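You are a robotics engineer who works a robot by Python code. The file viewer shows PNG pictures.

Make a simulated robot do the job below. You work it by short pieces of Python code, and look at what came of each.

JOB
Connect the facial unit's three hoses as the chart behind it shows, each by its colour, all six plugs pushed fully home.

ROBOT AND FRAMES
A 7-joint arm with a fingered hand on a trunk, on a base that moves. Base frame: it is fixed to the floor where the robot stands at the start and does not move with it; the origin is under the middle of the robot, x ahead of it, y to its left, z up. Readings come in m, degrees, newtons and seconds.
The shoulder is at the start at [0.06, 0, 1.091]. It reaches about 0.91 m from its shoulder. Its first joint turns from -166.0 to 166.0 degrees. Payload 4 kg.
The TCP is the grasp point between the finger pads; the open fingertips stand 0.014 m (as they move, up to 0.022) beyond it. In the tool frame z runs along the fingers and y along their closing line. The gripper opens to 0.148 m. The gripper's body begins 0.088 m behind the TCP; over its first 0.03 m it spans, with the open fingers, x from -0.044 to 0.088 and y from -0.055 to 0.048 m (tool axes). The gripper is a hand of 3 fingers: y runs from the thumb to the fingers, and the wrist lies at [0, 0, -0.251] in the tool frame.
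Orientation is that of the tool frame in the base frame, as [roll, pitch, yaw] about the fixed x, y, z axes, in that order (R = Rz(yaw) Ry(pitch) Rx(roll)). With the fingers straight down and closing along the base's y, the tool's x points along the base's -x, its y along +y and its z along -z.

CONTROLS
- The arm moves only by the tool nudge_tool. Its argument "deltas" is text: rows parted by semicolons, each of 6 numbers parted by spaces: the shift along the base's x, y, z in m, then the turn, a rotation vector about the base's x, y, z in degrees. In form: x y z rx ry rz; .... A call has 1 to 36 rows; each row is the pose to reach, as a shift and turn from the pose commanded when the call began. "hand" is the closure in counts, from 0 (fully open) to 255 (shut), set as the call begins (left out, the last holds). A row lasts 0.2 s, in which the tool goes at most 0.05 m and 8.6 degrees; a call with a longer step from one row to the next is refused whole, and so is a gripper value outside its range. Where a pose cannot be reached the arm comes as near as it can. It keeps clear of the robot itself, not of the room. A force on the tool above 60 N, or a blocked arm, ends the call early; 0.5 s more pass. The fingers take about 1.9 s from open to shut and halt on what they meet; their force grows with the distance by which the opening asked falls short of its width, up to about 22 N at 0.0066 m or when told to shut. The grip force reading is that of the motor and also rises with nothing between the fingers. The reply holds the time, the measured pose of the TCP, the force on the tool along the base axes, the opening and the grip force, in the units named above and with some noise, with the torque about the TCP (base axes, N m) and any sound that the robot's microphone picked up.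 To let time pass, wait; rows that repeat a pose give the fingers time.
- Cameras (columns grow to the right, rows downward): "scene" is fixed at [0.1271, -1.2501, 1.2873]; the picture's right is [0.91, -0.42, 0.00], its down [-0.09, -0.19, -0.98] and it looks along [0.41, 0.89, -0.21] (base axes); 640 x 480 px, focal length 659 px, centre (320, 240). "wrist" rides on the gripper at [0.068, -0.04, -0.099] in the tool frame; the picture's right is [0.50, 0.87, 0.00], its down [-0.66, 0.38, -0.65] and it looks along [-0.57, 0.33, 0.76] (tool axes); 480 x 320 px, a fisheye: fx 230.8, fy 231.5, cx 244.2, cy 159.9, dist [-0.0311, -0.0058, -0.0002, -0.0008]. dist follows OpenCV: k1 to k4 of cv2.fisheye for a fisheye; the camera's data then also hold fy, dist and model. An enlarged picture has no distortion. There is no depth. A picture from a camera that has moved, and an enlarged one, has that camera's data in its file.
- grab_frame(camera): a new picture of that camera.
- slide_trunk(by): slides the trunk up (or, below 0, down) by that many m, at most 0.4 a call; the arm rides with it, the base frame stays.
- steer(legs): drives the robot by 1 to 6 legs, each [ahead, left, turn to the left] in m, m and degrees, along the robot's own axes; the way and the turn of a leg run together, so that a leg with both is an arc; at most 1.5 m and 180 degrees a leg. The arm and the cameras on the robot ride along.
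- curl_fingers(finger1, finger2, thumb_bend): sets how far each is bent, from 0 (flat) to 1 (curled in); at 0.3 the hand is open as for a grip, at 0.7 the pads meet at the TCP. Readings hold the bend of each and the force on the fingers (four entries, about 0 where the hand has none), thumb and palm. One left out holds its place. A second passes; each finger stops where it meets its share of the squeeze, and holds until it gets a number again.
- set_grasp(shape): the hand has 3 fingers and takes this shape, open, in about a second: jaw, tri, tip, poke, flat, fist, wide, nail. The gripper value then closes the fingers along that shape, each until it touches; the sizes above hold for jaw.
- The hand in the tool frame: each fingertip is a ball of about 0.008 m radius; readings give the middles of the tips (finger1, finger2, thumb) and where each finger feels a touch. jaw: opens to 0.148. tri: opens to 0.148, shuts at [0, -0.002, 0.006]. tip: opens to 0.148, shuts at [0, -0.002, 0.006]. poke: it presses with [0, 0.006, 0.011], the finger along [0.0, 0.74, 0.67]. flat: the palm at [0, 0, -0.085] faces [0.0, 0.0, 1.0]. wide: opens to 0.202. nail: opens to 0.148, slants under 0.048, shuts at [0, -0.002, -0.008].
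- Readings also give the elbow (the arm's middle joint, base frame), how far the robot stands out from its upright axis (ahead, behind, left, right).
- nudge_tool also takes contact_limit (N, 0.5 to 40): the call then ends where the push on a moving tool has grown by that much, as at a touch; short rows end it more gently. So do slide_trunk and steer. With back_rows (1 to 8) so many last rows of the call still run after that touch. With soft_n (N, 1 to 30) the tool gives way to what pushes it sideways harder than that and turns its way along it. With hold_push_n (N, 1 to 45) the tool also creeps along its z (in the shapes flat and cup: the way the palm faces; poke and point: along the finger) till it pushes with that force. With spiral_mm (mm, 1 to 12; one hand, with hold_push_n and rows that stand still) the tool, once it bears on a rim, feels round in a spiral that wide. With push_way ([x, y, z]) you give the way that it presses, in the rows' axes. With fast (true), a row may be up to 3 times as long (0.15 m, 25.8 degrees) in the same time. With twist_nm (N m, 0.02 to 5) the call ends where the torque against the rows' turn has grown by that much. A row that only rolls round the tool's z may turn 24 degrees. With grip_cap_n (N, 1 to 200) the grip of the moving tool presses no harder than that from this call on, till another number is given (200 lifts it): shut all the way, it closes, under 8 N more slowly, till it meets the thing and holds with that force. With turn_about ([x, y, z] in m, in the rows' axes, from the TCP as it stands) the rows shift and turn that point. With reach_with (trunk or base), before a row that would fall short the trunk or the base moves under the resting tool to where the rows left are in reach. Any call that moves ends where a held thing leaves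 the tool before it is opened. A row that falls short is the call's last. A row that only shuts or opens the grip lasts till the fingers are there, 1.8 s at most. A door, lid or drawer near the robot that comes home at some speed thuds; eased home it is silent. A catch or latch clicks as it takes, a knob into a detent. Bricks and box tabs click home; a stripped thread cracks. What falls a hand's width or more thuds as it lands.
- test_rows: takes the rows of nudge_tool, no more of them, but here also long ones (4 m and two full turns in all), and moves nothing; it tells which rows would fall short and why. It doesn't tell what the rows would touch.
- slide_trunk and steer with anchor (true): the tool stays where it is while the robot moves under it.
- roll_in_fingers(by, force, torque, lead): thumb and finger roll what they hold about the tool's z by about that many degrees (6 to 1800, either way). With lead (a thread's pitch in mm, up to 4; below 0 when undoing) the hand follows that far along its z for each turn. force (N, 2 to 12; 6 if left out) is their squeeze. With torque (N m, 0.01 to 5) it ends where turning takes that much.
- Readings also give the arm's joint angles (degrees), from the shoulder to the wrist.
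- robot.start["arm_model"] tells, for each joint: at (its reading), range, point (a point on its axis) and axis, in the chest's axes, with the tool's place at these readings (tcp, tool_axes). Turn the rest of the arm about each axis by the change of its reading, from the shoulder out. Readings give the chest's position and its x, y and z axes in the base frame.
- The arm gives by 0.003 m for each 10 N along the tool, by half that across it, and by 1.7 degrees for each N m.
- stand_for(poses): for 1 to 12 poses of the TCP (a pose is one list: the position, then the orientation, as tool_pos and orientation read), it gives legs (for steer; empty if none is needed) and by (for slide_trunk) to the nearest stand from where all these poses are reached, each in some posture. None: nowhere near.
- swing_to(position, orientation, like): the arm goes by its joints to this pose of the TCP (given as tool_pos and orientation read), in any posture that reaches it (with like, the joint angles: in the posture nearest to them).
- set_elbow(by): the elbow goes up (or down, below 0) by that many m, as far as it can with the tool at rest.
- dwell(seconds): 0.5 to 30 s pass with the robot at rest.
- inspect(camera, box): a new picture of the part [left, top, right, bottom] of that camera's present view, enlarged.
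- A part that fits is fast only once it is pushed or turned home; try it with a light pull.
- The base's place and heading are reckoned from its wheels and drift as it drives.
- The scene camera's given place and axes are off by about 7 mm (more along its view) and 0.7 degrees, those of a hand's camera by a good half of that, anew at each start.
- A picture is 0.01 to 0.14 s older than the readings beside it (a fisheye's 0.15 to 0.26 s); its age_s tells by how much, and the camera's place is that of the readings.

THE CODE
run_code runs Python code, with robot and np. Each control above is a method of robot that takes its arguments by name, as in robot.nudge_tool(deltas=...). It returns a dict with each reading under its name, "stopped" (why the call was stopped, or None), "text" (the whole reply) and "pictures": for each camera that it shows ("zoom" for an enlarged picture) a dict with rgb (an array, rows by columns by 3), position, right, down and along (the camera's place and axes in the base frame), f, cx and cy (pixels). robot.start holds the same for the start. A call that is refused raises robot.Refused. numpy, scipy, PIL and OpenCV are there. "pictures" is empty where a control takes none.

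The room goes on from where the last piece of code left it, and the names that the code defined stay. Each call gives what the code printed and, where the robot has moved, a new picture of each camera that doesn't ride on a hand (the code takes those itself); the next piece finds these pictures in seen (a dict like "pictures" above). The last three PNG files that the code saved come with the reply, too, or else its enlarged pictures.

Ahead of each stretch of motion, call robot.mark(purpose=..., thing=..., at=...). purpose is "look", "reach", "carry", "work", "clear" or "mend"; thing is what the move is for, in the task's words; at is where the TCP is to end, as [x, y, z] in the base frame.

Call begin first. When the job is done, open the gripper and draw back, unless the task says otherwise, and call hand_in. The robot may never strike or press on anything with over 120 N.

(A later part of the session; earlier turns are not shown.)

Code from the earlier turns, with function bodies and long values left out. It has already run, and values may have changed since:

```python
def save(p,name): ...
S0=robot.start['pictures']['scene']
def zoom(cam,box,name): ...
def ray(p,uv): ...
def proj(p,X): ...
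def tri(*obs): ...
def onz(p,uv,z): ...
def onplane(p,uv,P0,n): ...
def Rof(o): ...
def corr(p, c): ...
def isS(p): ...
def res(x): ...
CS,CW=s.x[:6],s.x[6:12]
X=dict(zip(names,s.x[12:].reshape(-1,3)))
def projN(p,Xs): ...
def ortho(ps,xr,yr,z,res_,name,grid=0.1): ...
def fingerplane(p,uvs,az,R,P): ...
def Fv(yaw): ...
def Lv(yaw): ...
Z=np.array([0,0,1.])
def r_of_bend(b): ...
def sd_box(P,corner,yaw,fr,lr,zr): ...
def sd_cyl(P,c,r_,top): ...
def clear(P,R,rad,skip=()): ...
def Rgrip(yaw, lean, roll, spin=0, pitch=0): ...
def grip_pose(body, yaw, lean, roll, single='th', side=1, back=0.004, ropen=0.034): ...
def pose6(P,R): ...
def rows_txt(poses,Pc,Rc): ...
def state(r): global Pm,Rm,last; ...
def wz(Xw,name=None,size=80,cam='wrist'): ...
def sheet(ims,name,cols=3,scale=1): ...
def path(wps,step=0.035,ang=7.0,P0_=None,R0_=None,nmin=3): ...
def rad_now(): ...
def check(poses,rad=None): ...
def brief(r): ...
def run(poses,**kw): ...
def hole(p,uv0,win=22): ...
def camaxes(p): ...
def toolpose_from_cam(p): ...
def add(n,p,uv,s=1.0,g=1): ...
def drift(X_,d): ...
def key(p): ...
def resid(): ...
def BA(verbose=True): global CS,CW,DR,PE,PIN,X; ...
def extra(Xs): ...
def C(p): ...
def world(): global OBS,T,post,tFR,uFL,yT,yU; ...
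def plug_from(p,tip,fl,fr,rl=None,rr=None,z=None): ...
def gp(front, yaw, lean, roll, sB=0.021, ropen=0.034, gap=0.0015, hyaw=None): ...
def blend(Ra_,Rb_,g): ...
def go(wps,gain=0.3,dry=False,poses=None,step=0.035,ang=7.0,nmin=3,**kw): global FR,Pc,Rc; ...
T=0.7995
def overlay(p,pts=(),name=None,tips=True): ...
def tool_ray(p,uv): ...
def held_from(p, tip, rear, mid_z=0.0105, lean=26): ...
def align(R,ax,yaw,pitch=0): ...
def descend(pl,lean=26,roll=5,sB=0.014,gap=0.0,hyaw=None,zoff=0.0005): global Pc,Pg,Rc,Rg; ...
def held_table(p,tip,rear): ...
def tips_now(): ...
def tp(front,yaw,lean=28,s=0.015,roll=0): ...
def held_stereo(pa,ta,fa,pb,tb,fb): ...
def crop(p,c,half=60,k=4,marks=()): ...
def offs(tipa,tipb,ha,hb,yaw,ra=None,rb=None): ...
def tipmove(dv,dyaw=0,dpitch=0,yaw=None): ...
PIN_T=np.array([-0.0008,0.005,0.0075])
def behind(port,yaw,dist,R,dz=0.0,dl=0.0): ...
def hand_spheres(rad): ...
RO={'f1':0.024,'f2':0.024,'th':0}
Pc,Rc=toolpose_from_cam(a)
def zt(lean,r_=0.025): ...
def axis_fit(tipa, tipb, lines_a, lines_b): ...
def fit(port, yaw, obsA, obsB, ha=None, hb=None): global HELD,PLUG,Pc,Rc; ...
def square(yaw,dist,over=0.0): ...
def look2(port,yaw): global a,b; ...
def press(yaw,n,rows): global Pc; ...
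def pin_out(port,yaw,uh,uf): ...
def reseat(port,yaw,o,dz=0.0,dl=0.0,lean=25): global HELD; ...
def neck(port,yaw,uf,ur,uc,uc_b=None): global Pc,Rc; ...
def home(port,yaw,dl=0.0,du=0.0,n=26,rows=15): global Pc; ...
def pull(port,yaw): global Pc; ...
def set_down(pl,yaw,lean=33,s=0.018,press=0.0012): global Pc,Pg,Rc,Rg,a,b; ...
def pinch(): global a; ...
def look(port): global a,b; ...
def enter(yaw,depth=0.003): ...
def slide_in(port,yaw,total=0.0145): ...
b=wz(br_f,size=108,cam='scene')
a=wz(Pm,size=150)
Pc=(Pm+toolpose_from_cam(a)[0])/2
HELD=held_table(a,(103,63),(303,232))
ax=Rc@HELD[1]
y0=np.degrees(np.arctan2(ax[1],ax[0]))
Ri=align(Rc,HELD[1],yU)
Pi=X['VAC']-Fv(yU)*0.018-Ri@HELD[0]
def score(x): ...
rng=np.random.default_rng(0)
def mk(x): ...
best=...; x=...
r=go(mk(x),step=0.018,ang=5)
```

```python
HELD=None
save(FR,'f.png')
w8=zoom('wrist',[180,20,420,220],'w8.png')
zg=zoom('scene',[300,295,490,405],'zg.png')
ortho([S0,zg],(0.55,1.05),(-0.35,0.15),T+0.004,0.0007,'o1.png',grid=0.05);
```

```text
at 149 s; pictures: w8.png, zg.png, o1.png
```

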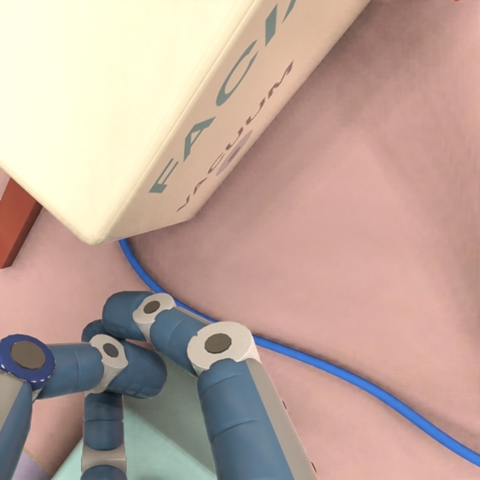

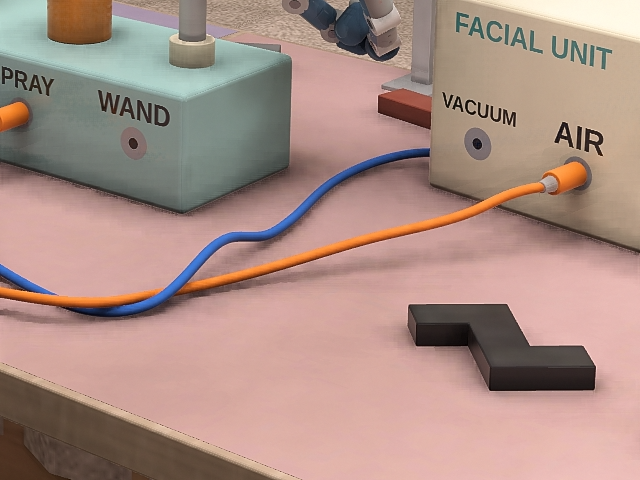

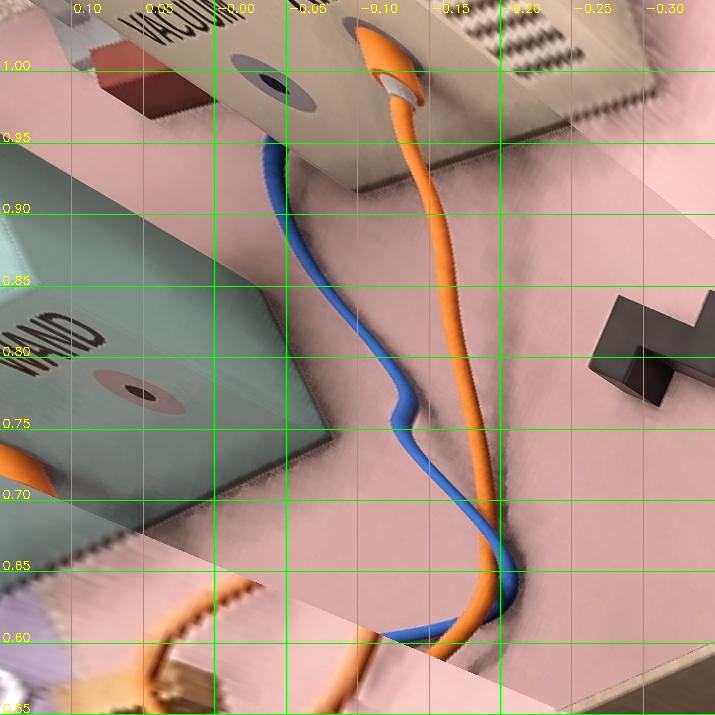

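```python
from scipy import ndimage as ndi
from scipy.spatial import cKDTree
def bluemask(p):
    im=p['rgb'].astype(int); R_,G_,B_=im[...,0],im[...,1],im[...,2]
    return (B_-R_>60)&(B_-G_>45)
def ridge(m,minr=1.5):
    dt=ndi.distance_transform_edt(m); dt=ndi.gaussian_filter(dt,1.0); mx=ndi.maximum_filter(dt,3)
    ys,xs=np.nonzero((dt>=mx-0.25)&(dt>minr)); return np.c_[xs,ys].astype(float)
zi=zoom('scene',[335,305,443,386],'zi.png')
wA=zoom('wrist',[225,60,345,180],'wA.png'); wB=zoom('wrist',[300,100,440,240],'wB.png')
rs=ridge(bluemask(zi)); tree=cKDTree(rs); qs=C(zi)
for w in (wA,wB):
    rw=ridge(bluemask(w)); rw=rw[np.argsort(rw[:,0])][::max(1,len(rw)//14)]; qw=corr(w,CW)
    for uv in rw:
        zs=np.arange(T,T+0.04,0.0004); Pw=np.array([onz(qw,uv,z_) for z_ in zs]); dd=tree.query(projN(qs,Pw))[0]; i=dd.argmin()
        print(uv,Pw[i],'h %.4f'%(zs[i]-T),'res %.1f'%dd[i])
sheet([wA,wB],'c.png',2)
```

```text
[128. 151.] [ 0.9296 -0.0507  0.8083] h 0.0088 res 0.2
[136. 169.] [ 0.9247 -0.0499  0.8079] h 0.0084 res 0.2
[146. 186.] [ 0.9197 -0.0497  0.8075] h 0.0080 res 0.4
[156. 203.] [ 0.9147 -0.0493  0.8067] h 0.0072 res 0.4
[167. 220.] [ 0.9094 -0.0492  0.8059] h 0.0064 res 0.3
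[178. 233.] [ 0.905  -0.0501  0.8063] h 0.0068 res 0.4
[189. 246.] [ 0.9005 -0.0504  0.8051] h 0.0056 res 0.1
[203. 260.] [ 0.8954 -0.0516  0.8047] h 0.0052 res 0.3
[216. 273.] [ 0.8907 -0.0527  0.8043] h 0.0048 res 0.3
[290. 322.] [ 0.8699 -0.0633  0.8043] h 0.0048 res 0.2
[307. 331.] [ 0.8658 -0.066   0.8043] h 0.0048 res 0.2
[322. 338.] [ 0.8624 -0.0684  0.8043] h 0.0048 res 0.3
[337. 345.] [ 0.8591 -0.071   0.8047] h 0.0052 res 0.5
[354. 355.] [ 0.8548 -0.0733  0.8043] h 0.0048 res 0.1
[370. 361.] [ 0.8515 -0.0759  0.8039] h 0.0044 res 0.5
[  0. 153.] [ 0.8746 -0.0599  0.8039] h 0.0044 res 0.3
[ 49. 178.] [ 0.8543 -0.0733  0.8035] h 0.0040 res 0.3
[146. 218.] [ 0.8207 -0.0995  0.8019] h 0.0024 res 0.1
[173. 228.] [ 0.8132 -0.1068  0.8031] h 0.0036 res 0.2
[202. 240.] [ 0.8041 -0.1139  0.8027] h 0.0032 res 0.3
[230. 251.] [ 0.7962 -0.1207  0.8031] h 0.0036 res 0.4
[258. 264.] [ 0.7874 -0.1269  0.8027] h 0.0032 res 0.2
[290. 279.] [ 0.7789 -0.1338  0.8047] h 0.0052 res 0.3
[317. 295.] [ 0.7705 -0.1388  0.8059] h 0.0064 res 0.2
[340. 312.] [ 0.7623 -0.1425  0.8071] h 0.0076 res 0.6
[365. 330.] [ 0.755  -0.1464  0.8099] h 0.0104 res 0.6
[391. 348.] [ 0.7477 -0.1504  0.8123] h 0.0128 res 0.4
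[418. 368.] [ 0.7395 -0.1543  0.8143] h 0.0148 res 0.6
[445. 385.] [ 0.7323 -0.1585  0.8155] h 0.0160 res 0.4
[477. 401.] [ 0.7254 -0.1637  0.8167] h 0.0172 res 0.4
at 149 s; pictures: wA.png, wB.png, c.png
```

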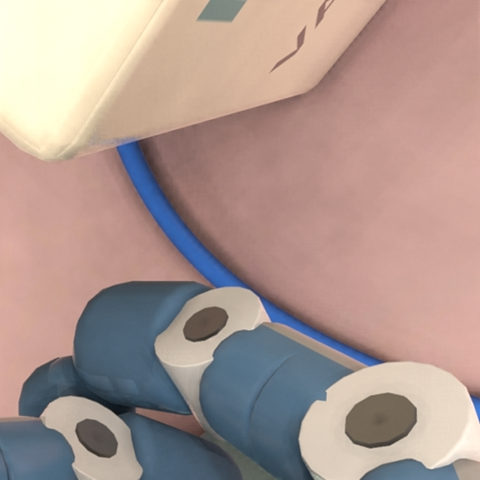

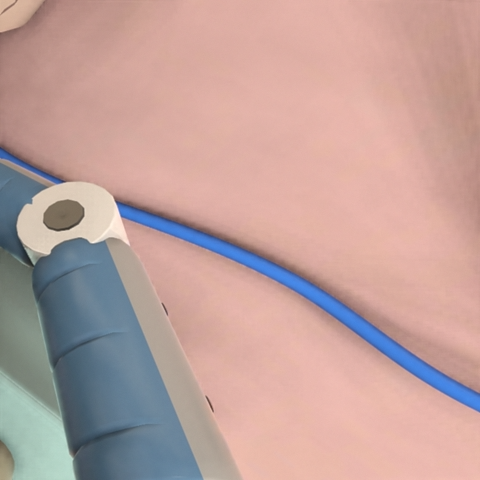

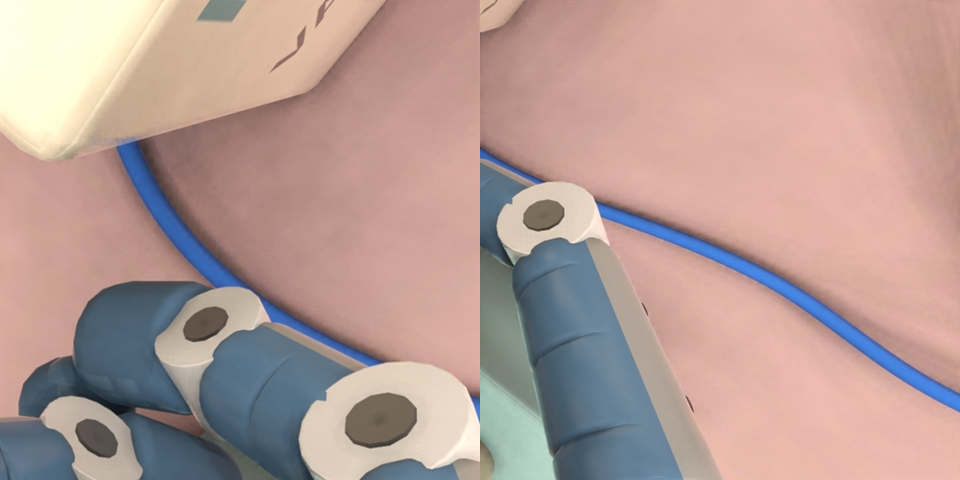

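```python
import inspect as _i
from PIL import Image
rs=robot.grab_frame(camera='scene'); ps=rs['pictures']['scene']
rw=robot.grab_frame(camera='wrist'); pw=rw['pictures']['wrist']
Image.fromarray(np.array(ps['rgb'],dtype=np.uint8)).resize((1280,960),Image.LANCZOS).save('s.png')
Image.fromarray(np.array(pw['rgb'],dtype=np.uint8)).resize((1440,960),Image.LANCZOS).save('w.png')
print(rw['text'])
```

```text
taken
at 149 s; pictures: s.png, w.png
```

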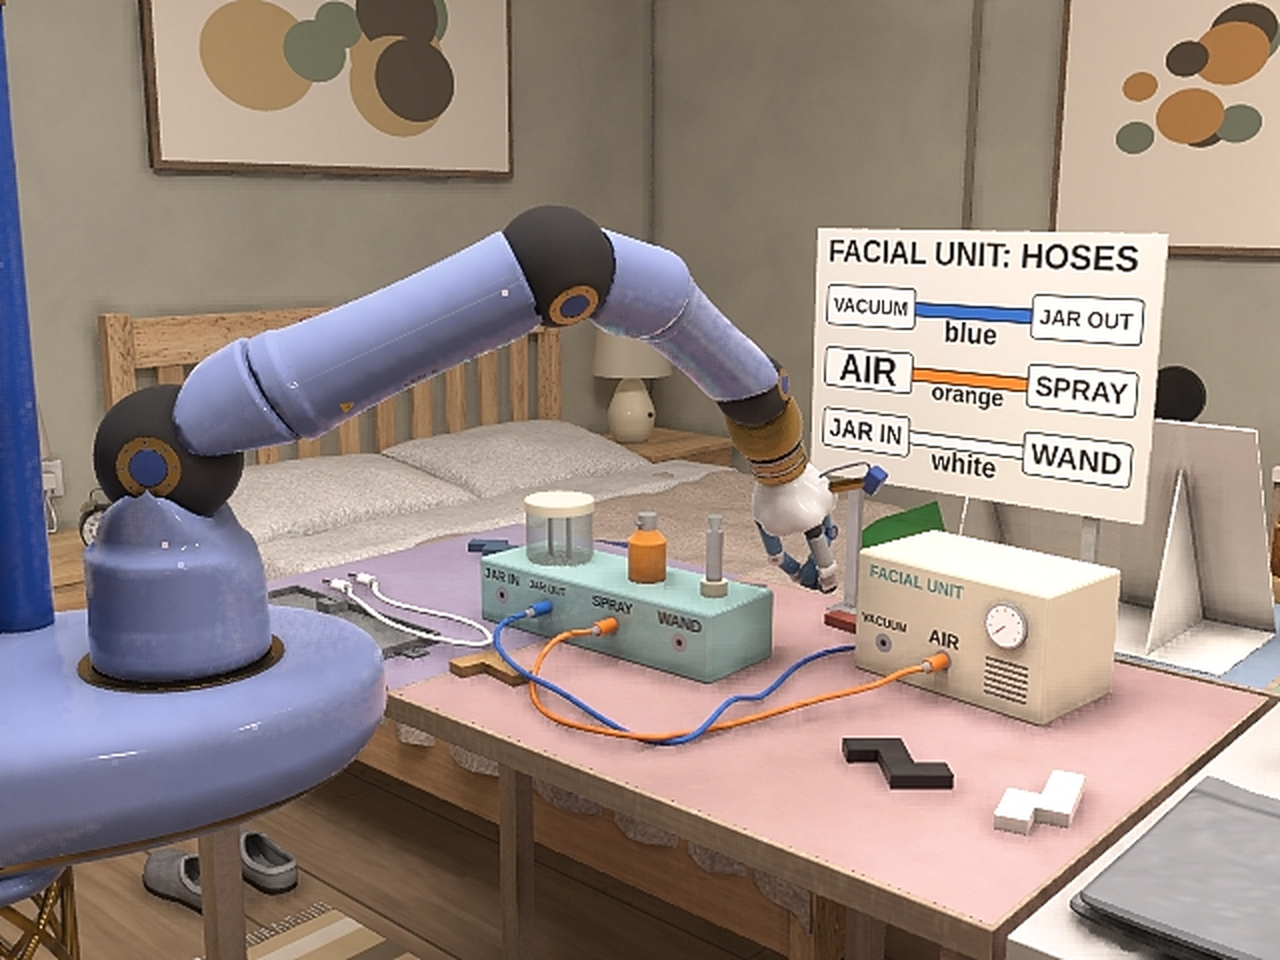

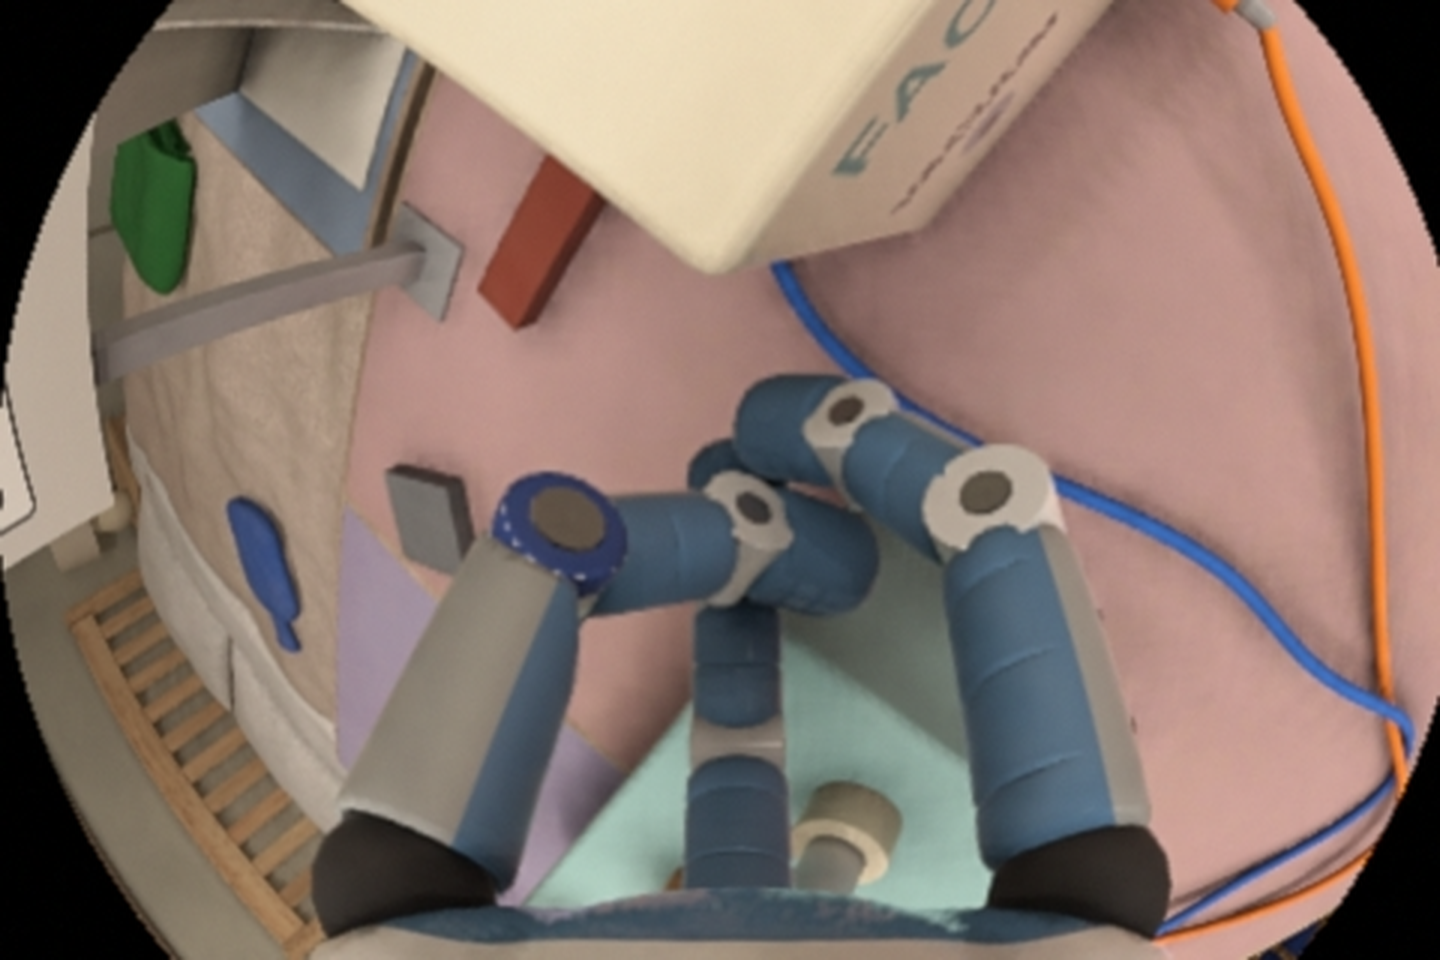

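```python
print(PIN_T)
Hh=np.array([0.738,-0.155,T+0.015]); yh=28
Rh=Rgrip(yh,28,0,90); Ph=Hh-Rh@np.array([0,0.0075,0.007])
wps=[(Pc+np.array([-0.05,-0.022,0.008]),blend(Rc,Rh,0.3)),(Ph+Z*0.045,Rh)]
print(go(wps,dry=True)); print(Ph,clear(Ph,Rh,RO))
pp=path(wps,P0_=Pc,R0_=Rc)
for P,R in pp: print(P.round(3),clear(P,R,rad_now()))
```

```text
[-0.0008  0.005   0.0075]
rows/clear (8, 0, ('wand', (0.0254, 'palm')))
every row is in reach
fingertips at the last pose, as now bent (base frame): [[0.742, -0.159, 0.863], [0.737, -0.148, 0.864], [0.717, -0.165, 0.878]]
[ 0.7409 -0.1534  0.8242] {'teal': (0.0554, 'f2_2'), 'wand': (0.1221, 'f2_2'), 'unit': (0.1644, 'cam')}
[ 0.878 -0.064  0.903] {'wand': (0.0254, 'palm'), 'teal': (0.0264, 'f2_2'), 'unit': (0.0324, 'f1_2')}
[ 0.856 -0.074  0.907] {'teal': (0.0289, 'f2_2'), 'wand': (0.0293, 'f2_0'), 'unit': (0.0508, 'f1_tip')}
[ 0.831 -0.087  0.908] {'teal': (0.0302, 'f2_2'), 'wand': (0.0377, 'f2_1'), 'unit': (0.0726, 'th_1')}
[ 0.807 -0.101  0.905] {'teal': (0.0296, 'f2_2'), 'wand': (0.0557, 'f2_1'), 'unit': (0.0931, 'th_1')}
[ 0.785 -0.116  0.897] {'teal': (0.0286, 'f2_2'), 'wand': (0.0752, 'f2_2'), 'unit': (0.115, 'th_1')}
[ 0.763 -0.133  0.886] {'teal': (0.0357, 'f2_2'), 'wand': (0.0982, 'f2_2'), 'unit': (0.138, 'th_1')}
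[ 0.748 -0.147  0.875] {'teal': (0.0515, 'f2_2'), 'wand': (0.1141, 'th_1'), 'unit': (0.156, 'th_1')}
[ 0.741 -0.153  0.869] {'teal': (0.06, 'f2_2'), 'wand': (0.1221, 'th_1'), 'unit': (0.1645, 'th_1')}
at 149 s; pictures: scene
```

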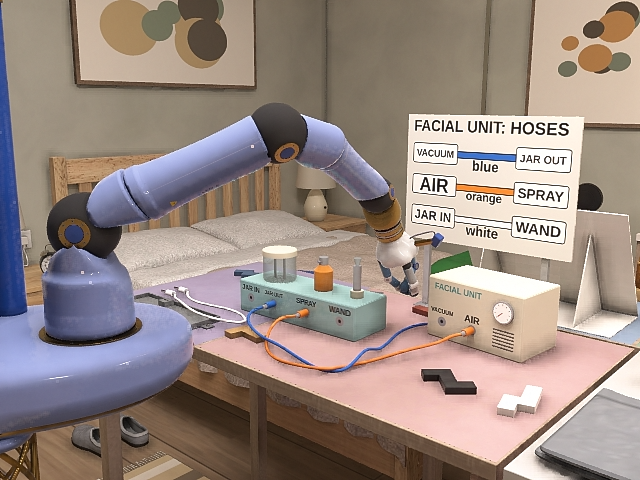

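```python
robot.mark(purpose='mend',thing='blue hose (draw its plug out from beside the unit)',at=list(Ph))
r=go(wps)
r=robot.curl_fingers(finger1=0.615,finger2=0.615); state(r); brief(r)
a=wz(Hh,size=170); b=wz(Hh,size=108,cam='scene')
pts=[np.array([x,y,T+h]) for x,y,h in [(0.787,-0.127,.003),(0.770,-0.139,.006),(0.755,-0.146,.010),(0.740,-0.154,.015),(0.725,-0.164,.017)]]
sheet([overlay(a,pts),overlay(b,pts)],'c.png',2)
```

```text
rows/clear (8, 0, ('wand', (0.0254, 'palm')))
{'t': 151.4, 'stopped': None, 'tool_pos': [0.7377, -0.1538, 0.8702], 'orientation': [-152.1, -0.2, -62.1], 'contact_force': [0.0, 0.8, -0.7], 'torque': [0.02, -0.05, 0.01], 'bend': [0.71, 0.71, 0.88], 'finger forces': [0.0, 0.1, 0.0, 0.0, 0.0, 0.0], 'fingertips': [[0.0065, 0.0041, 0.0044], [-0.0063, 0.0027, 0.0045], [0.0002, 0.0202, -0.023]], 'joint angles': [44.5, 46.4, 47.7, 114.5, 115.4, -15.9, 18.8]}
["joints allow a turn about the tool's z of: [190.0, -200.0]"]
act-target [-0.0031 -0.001   0.0015] [-0.2036 -0.0029 -0.0848]
{'t': 152.7, 'stopped': None, 'tool_pos': [0.7377, -0.1538, 0.8699], 'orientation': [-152.2, -0.2, -62.3], 'contact_force': [0.4, -1.2, -0.3], 'torque': [0.02, 0.02, -0.01], 'bend': [0.61, 0.61, 0.89], 'finger forces': [0.0, 0.1, 0.1, 0.1, 0.0, 0.0], 'fingertips': [[0.0208, 0.0118, 0.0064], [-0.0213, 0.0121, 0.0061], [-0.0004, 0.0196, -0.0217]], 'joint angles': [44.4, 46.5, 47.7, 114.5, 115.4, -15.9, 18.8]}
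['mean force: [-0.02, -0.16, 0.09]']
at 153 s; pictures: scene, c.png
```

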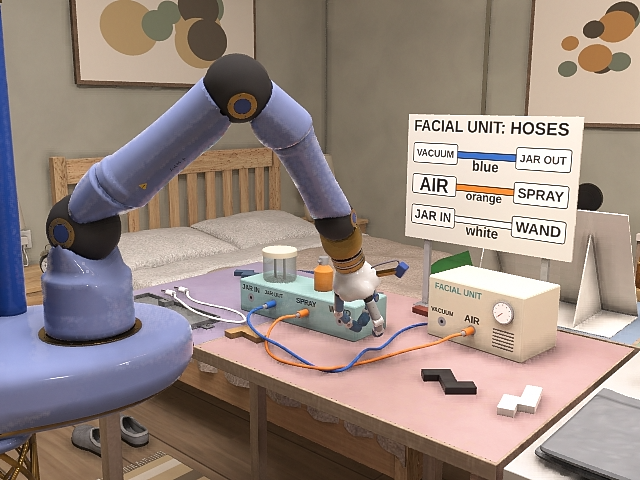

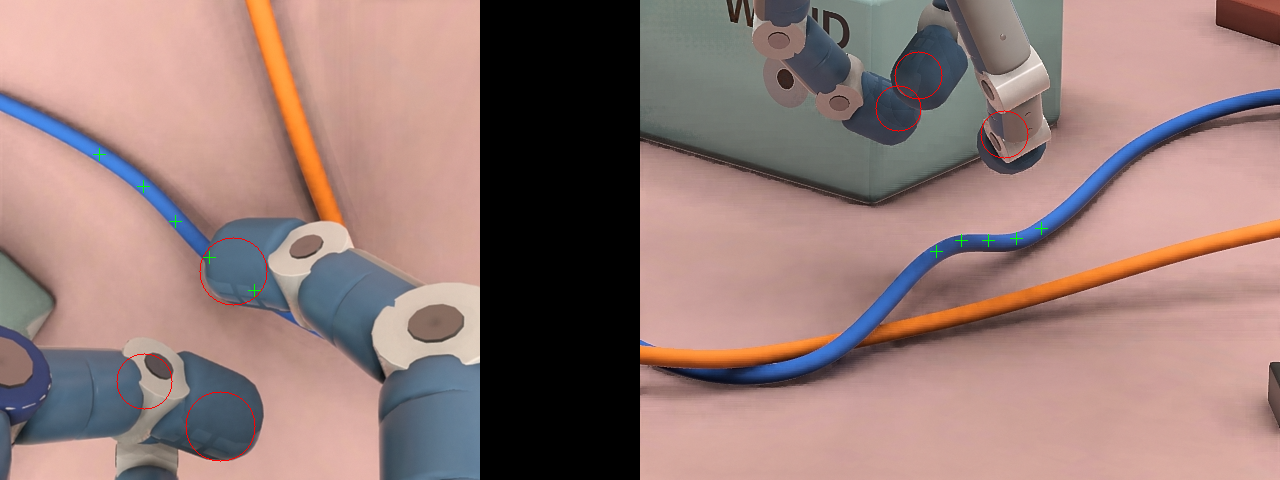

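```python
Hh=np.array([0.738,-0.156,T+0.0148]); Ph=Hh-Rh@np.array([0,0.0065,0.0065])
robot.mark(purpose='mend',thing='blue hose (pinch it to draw its plug out)',at=list(Ph))
r=go([(Ph,Rh)],step=0.02,gain=0.2)
a=wz(Hh,size=130); b=wz(Hh,size=108,cam='scene')
sheet([overlay(a,[Hh]),overlay(b,[Hh])],'c.png',2)
```

```text
rows/clear (5, 0, ('teal', (0.0561, 'f2_2')))
{'t': 154.2, 'stopped': None, 'tool_pos': [0.7397, -0.1532, 0.8244], 'orientation': [-152.2, -0.2, -61.7], 'contact_force': [0.9, -0.1, 0.6], 'torque': [-0.02, 0.0, 0.01], 'bend': [0.61, 0.61, 0.89], 'finger forces': [0.1, 0.0, 0.1, 0.0, 0.0, 0.1], 'fingertips': [[0.0208, 0.0118, 0.0064], [-0.0213, 0.0121, 0.0061], [-0.0005, 0.0203, -0.0192]], 'joint angles': [36.1, 49.1, 36.0, 113.0, 108.0, -7.9, 26.1]}
["joints allow a turn about the tool's z of: [190.0, -200.0]"]
act-target [-0.0004  0.0006  0.0013] [-0.2272  0.0397  0.327 ]
at 154 s; pictures: scene, c.png
```

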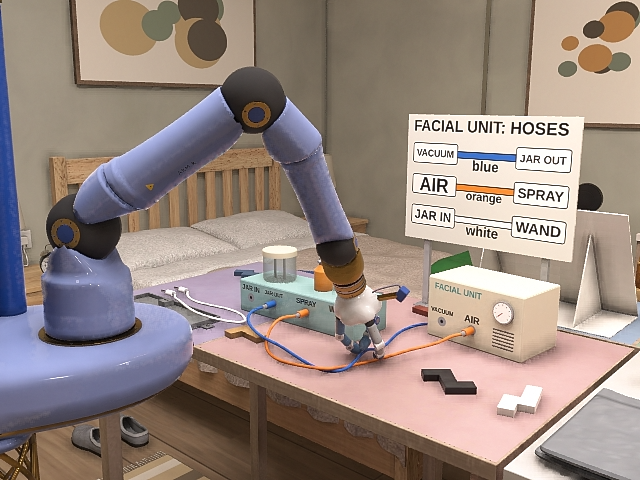

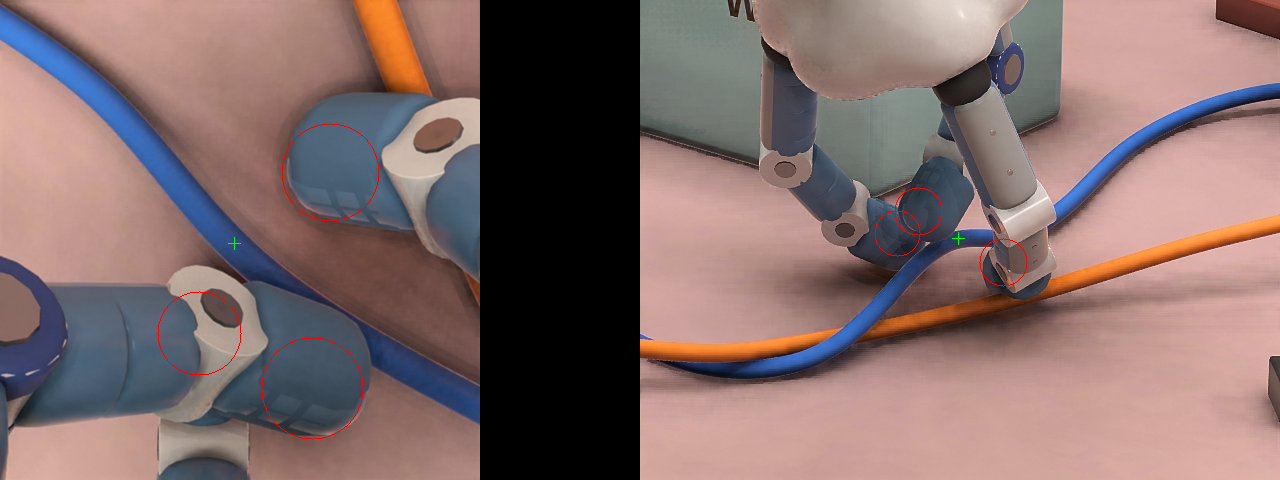

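```python
r=robot.curl_fingers(finger1=0.70,finger2=0.70); state(r); brief(r)
r=robot.curl_fingers(finger1=0.75,finger2=0.75); state(r); brief(r)
a=wz(Hh,size=130); b=wz(Hh,size=108,cam='scene')
sheet([overlay(a,[Hh]),overlay(b,[Hh])],'c.png',2)
```

```text
{'t': 155.5, 'stopped': None, 'tool_pos': [0.7399, -0.1532, 0.8246], 'orientation': [-152.2, -0.2, -61.8], 'contact_force': [0.3, -0.5, 0.2], 'torque': [0.01, 0.01, 0.03], 'bend': [0.68, 0.67, 0.93], 'finger forces': [0.0, 0.0, 0.0, 0.0, 0.0, 0.1], 'fingertips': [[0.0086, 0.005, 0.0069], [-0.0113, 0.005, 0.0067], [0.0002, 0.0193, -0.0181]], 'joint angles': [36.0, 49.0, 36.0, 113.0, 108.1, -7.9, 26.1]}
['mean force: [-0.14, -0.19, -0.01]']
{'t': 156.8, 'stopped': None, 'tool_pos': [0.7399, -0.1531, 0.8246], 'orientation': [-152.2, -0.2, -61.8], 'contact_force': [-0.6, 0.2, -0.4], 'torque': [-0.02, -0.02, -0.03], 'bend': [0.71, 0.71, 0.9], 'finger forces': [0.1, 0.1, 0.0, 0.0, 0.0, 0.0], 'fingertips': [[0.0092, 0.0006, 0.0044], [-0.0089, 0.0007, 0.0039], [-0.0001, 0.0205, -0.0217]], 'joint angles': [36.0, 49.0, 36.0, 113.0, 108.1, -7.9, 26.1]}
['mean force: [0.0, 0.08, 0.06]']
at 157 s; pictures: scene, c.png
```

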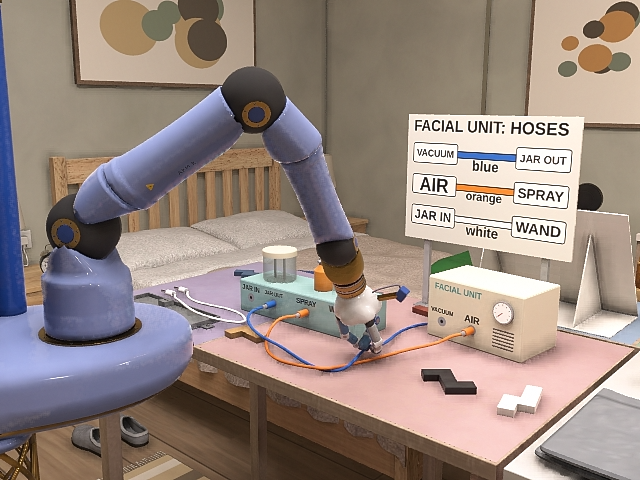

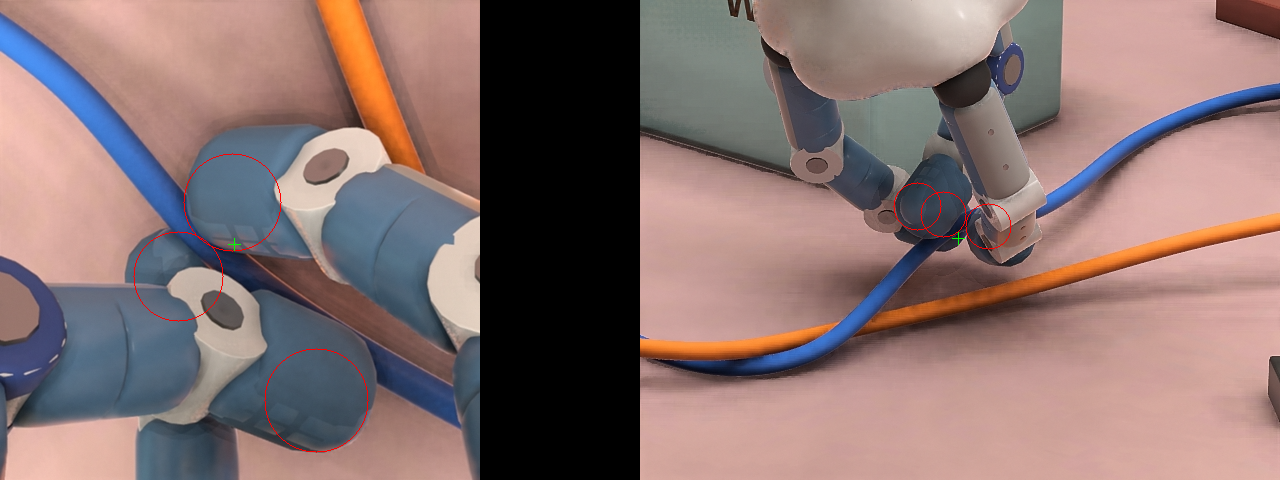

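```python
R2=Rgrip(24,28,0,90)
H1=np.array([0.70,-0.182,T+0.030]); H2=np.array([0.645,-0.232,T+0.035]); c_=np.array([0,0.003,0.005])
wps=[(H1-Rh@c_,Rh),(H2-R2@c_,R2)]
print(robot.test_rows(deltas=rows_txt(path(wps,step=0.016,P0_=Pc,R0_=Rc),Pc,Rc))['text'])
robot.mark(purpose='mend',thing='blue hose (draw its plug out from beside the unit)',at=list(wps[-1][0]))
r=go(wps,step=0.016)
b=zoom('scene',[250,270,490,410],'b.png')
Image.fromarray(FR['rgb']).resize((1200,800),Image.LANCZOS).save('w.png')
```

```text
every row is in reach
fingertips at the last pose, as now bent (base frame): [[0.651, -0.239, 0.836], [0.643, -0.223, 0.836], [0.62, -0.243, 0.85]]
rows/clear (10, 0, ('teal', (0.0655, 'f2_2')))
{'t': 159.3, 'stopped': None, 'tool_pos': [0.6469, -0.2318, 0.8396], 'orientation': [-151.8, 0.0, -65.7], 'contact_force': [0.3, 0.5, -0.3], 'torque': [0.0, -0.01, -0.02], 'bend': [0.71, 0.71, 0.93], 'finger forces': [0.0, 0.0, 0.0, 0.0, 0.1, 0.0], 'fingertips': [[0.0092, 0.0006, 0.0044], [-0.0089, 0.0007, 0.0039], [0.0003, 0.0196, -0.0209]], 'joint angles': [41.1, 35.7, 22.4, 129.9, 107.2, 8.5, 24.5]}
["joints allow a turn about the tool's z of: [200.0, -210.0]"]
act-target [ 0.0019 -0.0009 -0.0009] [ 0.0106 -0.2224  0.3127]
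at 160 s; pictures: scene, b.png, w.png
```

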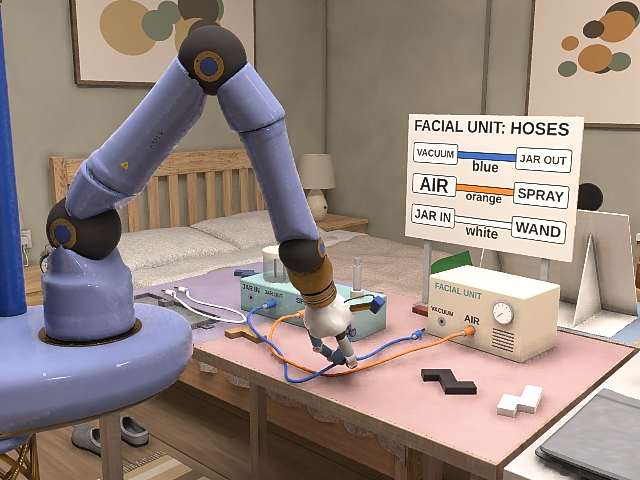

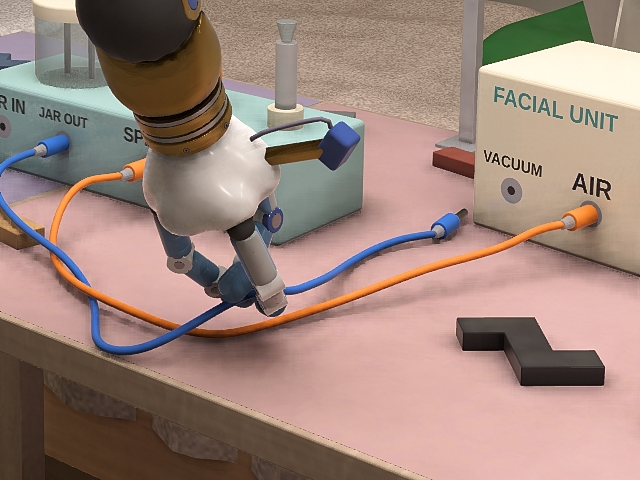

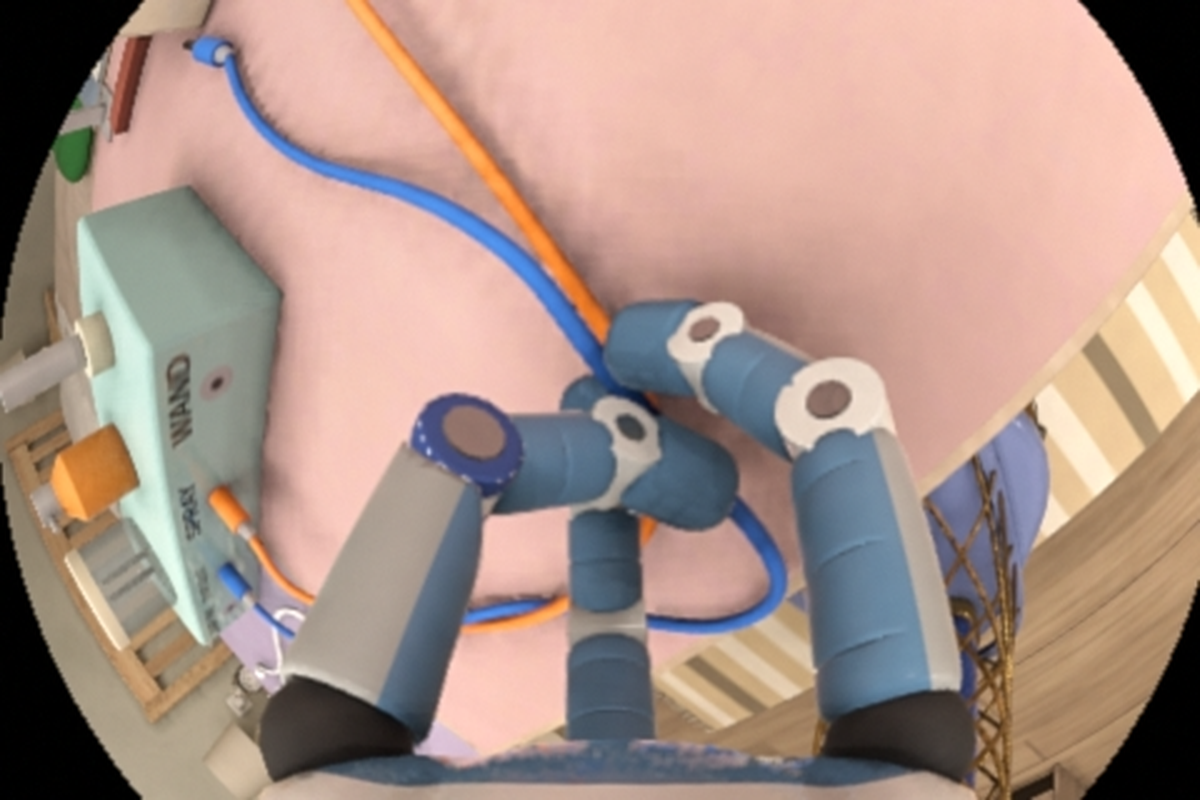

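```python
pb=onz(C(b),(448,224),T+0.008); print(pb)
a=wz(pb,size=60); b=wz(pb,size=80,cam='scene')
sheet([crop(a,proj(corr(a,CW),pb),120,3),crop(b,proj(C(b),pb),120,3)],'c.png',2)
```

```text
[ 0.8878 -0.103   0.8075]
at 160 s; pictures: c.png
```

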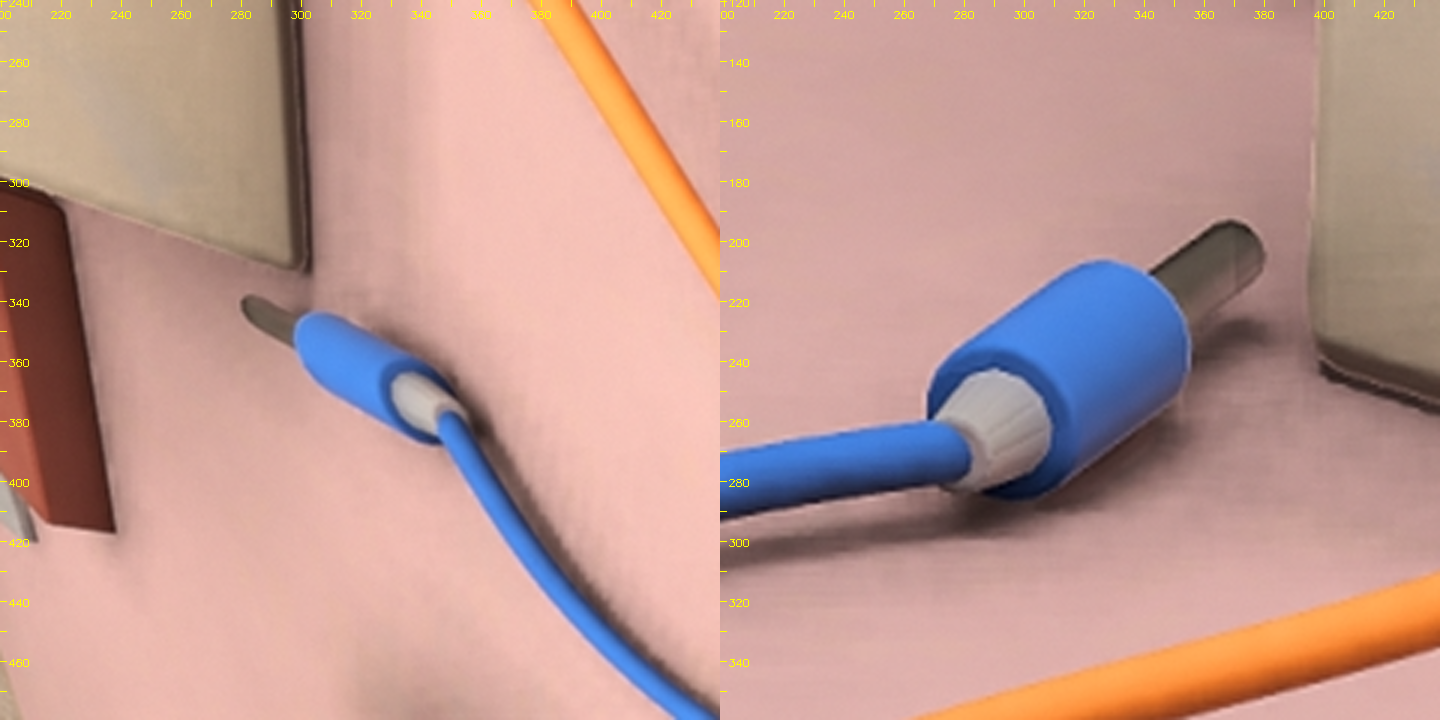

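```python
qa=corr(a,CW); qb=C(b)
tipw,e1=tri((qa,(284,342)),(qb,(370,203))); rear,e2=tri((qa,(338,376)),(qb,(291,261)))
print(tipw,e1,rear,e2,np.degrees(np.arctan2(*(tipw-rear)[[1,0]])),np.linalg.norm(tipw-rear))
for dx,dy in [(0,0),(-0.02,-0.012),(-0.03,-0.02),(-0.04,-0.03),(-0.05,-0.035)]:
    for yw in (25,35):
        fr=rear+np.array([dx,dy,0])+Fv(yw)*0.026
        P,R=tp(fr,yw,33,0.018); P[2]=zt(33); print(dx,dy,yw,clear(P,R,RO))
```

```text
[ 0.9174 -0.0825  0.8075] [0.0002, 0.0002] [ 0.8769 -0.1061  0.8043] [0.0002, 0.0002] 30.32260952415135 0.046998781928101016
0 0 25 {'unit': (0.0145, 'th_1'), 'teal': (0.0287, 'f2_1'), 'wand': (0.0596, 'f2_1')}
0 0 35 {'unit': (0.0109, 'cam'), 'teal': (0.0348, 'f2_1'), 'wand': (0.0654, 'f2_1')}
-0.02 -0.012 25 {'teal': (0.0309, 'f2_1'), 'unit': (0.0369, 'th_1'), 'wand': (0.0629, 'f2_1')}
-0.02 -0.012 35 {'unit': (0.0334, 'cam'), 'teal': (0.037, 'f2_1'), 'wand': (0.0704, 'f2_1')}
-0.03 -0.02 25 {'teal': (0.0338, 'f2_1'), 'unit': (0.0489, 'th_1'), 'wand': (0.0687, 'f2_1')}
-0.03 -0.02 35 {'teal': (0.04, 'f2_1'), 'unit': (0.0454, 'cam'), 'wand': (0.0764, 'f2_1')}
-0.04 -0.03 25 {'teal': (0.0385, 'f2_1'), 'unit': (0.0616, 'th_1'), 'wand': (0.0779, 'f2_1')}
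-0.04 -0.03 35 {'teal': (0.0447, 'f2_1'), 'unit': (0.058, 'cam'), 'wand': (0.0843, 'f2_2')}
-0.05 -0.035 25 {'teal': (0.0387, 'f2_1'), 'unit': (0.0727, 'th_1'), 'wand': (0.0828, 'f2_1')}
-0.05 -0.035 35 {'teal': (0.0449, 'f2_1'), 'unit': (0.069, 'cam'), 'wand': (0.0877, 'f2_2')}
at 160 s; pictures: none, as the robot has not moved
```

```python
H3=np.array([0.622,-0.268,T+0.024]); R3=Rgrip(26,28,0,90)
robot.mark(purpose='mend',thing='blue hose (draw its plug out from beside the unit)',at=list(H3-R3@c_))
r=go([(H3-R3@c_,R3)],step=0.016)
b=zoom('scene',[250,270,490,410],'b.png')
Image.fromarray(FR['rgb']).resize((1200,800),Image.LANCZOS).save('w.png')
```

```text
rows/clear (5, 0, ('teal', (0.1724, 'th_1')))
{'t': 161.1, 'stopped': None, 'tool_pos': [0.6232, -0.267, 0.8288], 'orientation': [-151.7, 0.0, -64.0], 'contact_force': [0.4, 0.7, -0.4], 'torque': [0.03, -0.02, -0.04], 'bend': [0.71, 0.71, 0.89], 'finger forces': [0.0, 0.0, 0.0, 0.0, 0.1, 0.1], 'fingertips': [[0.0092, 0.0006, 0.0044], [-0.0089, 0.0007, 0.0039], [-0.0005, 0.0201, -0.0226]], 'joint angles': [51.1, 38.2, 25.2, 130.5, 97.3, 8.7, 24.7]}
["joints allow a turn about the tool's z of: [210.0, -200.0]"]
act-target [ 0.0006  0.0002 -0.0008] [ 0.0804 -0.2793 -0.0813]
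at 161 s; pictures: scene, b.png, w.png
```

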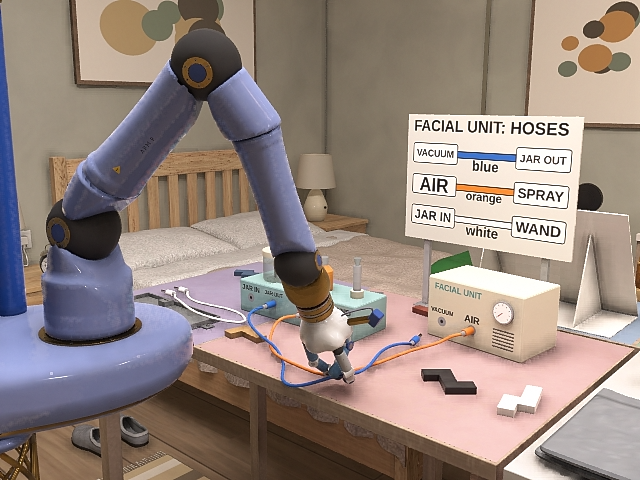

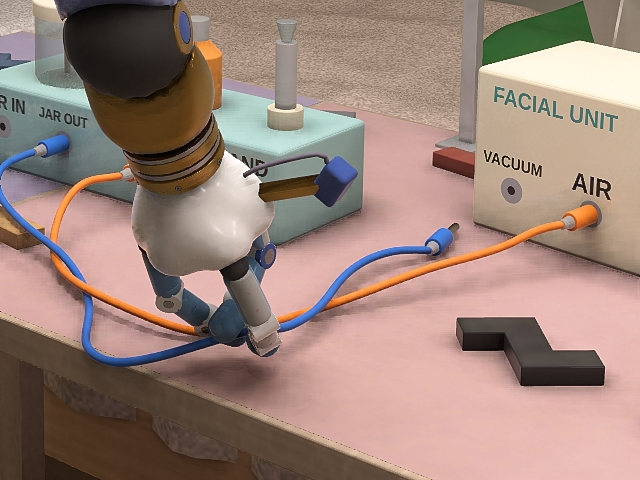

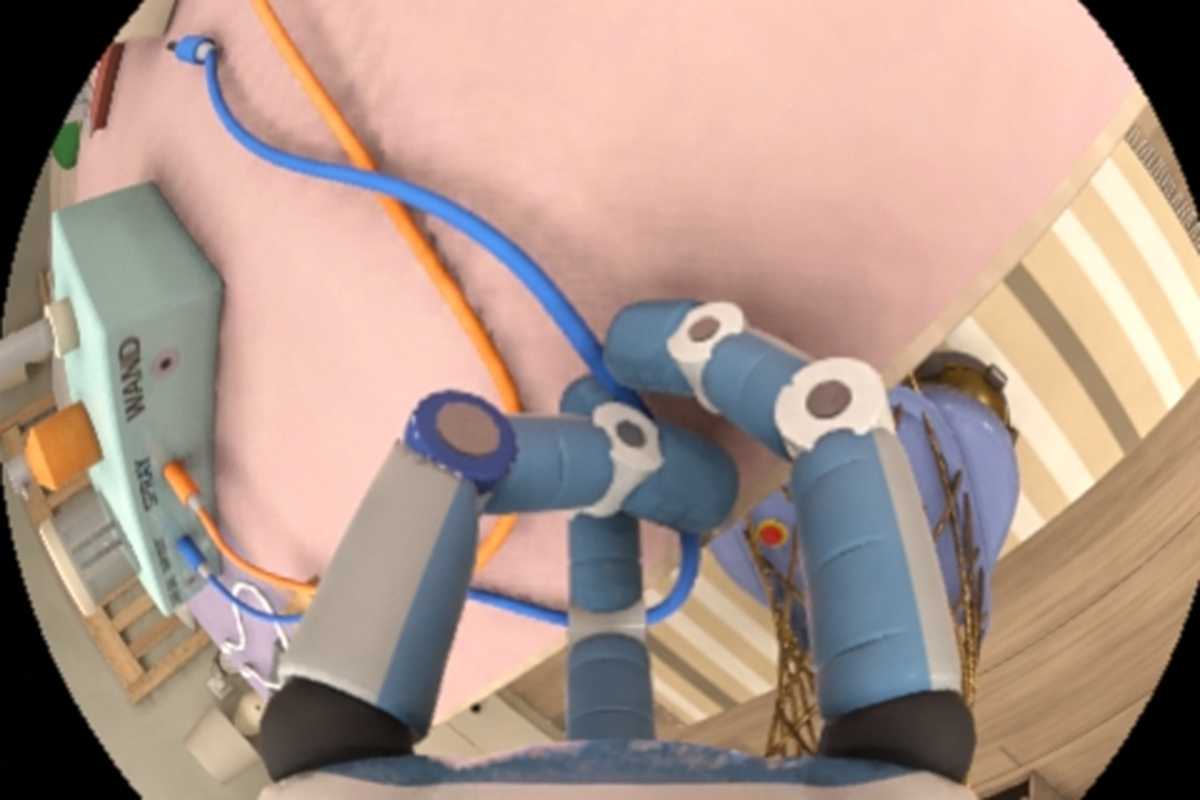

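```python
robot.mark(purpose='clear',thing='blue hose',at=list(Pc))
r=robot.curl_fingers(finger1=0.615,finger2=0.615); state(r); brief(r)
pb=onz(C(b),(441,240),T+0.008); print(pb)
a=wz(pb,size=60); b=wz(pb,size=80,cam='scene')
sheet([crop(a,proj(corr(a,CW),pb),120,3),crop(b,proj(C(b),pb),120,3)],'c.png',2)
```

```text
{'t': 162.5, 'stopped': None, 'tool_pos': [0.6227, -0.267, 0.8288], 'orientation': [-151.7, 0.0, -64.0], 'contact_force': [-0.4, -0.7, -0.3], 'torque': [-0.01, -0.03, -0.04], 'bend': [0.61, 0.61, 0.88], 'finger forces': [0.1, 0.0, 0.0, 0.1, 0.0, 0.1], 'fingertips': [[0.0206, 0.0121, 0.0062], [-0.0208, 0.0126, 0.006], [0.0001, 0.02, -0.0192]], 'joint angles': [51.1, 38.1, 25.1, 130.6, 97.5, 8.8, 24.5]}
['mean force: [0.08, 0.56, -0.07]']
[ 0.8623 -0.1324  0.8075]
at 162 s; pictures: scene, c.png
```

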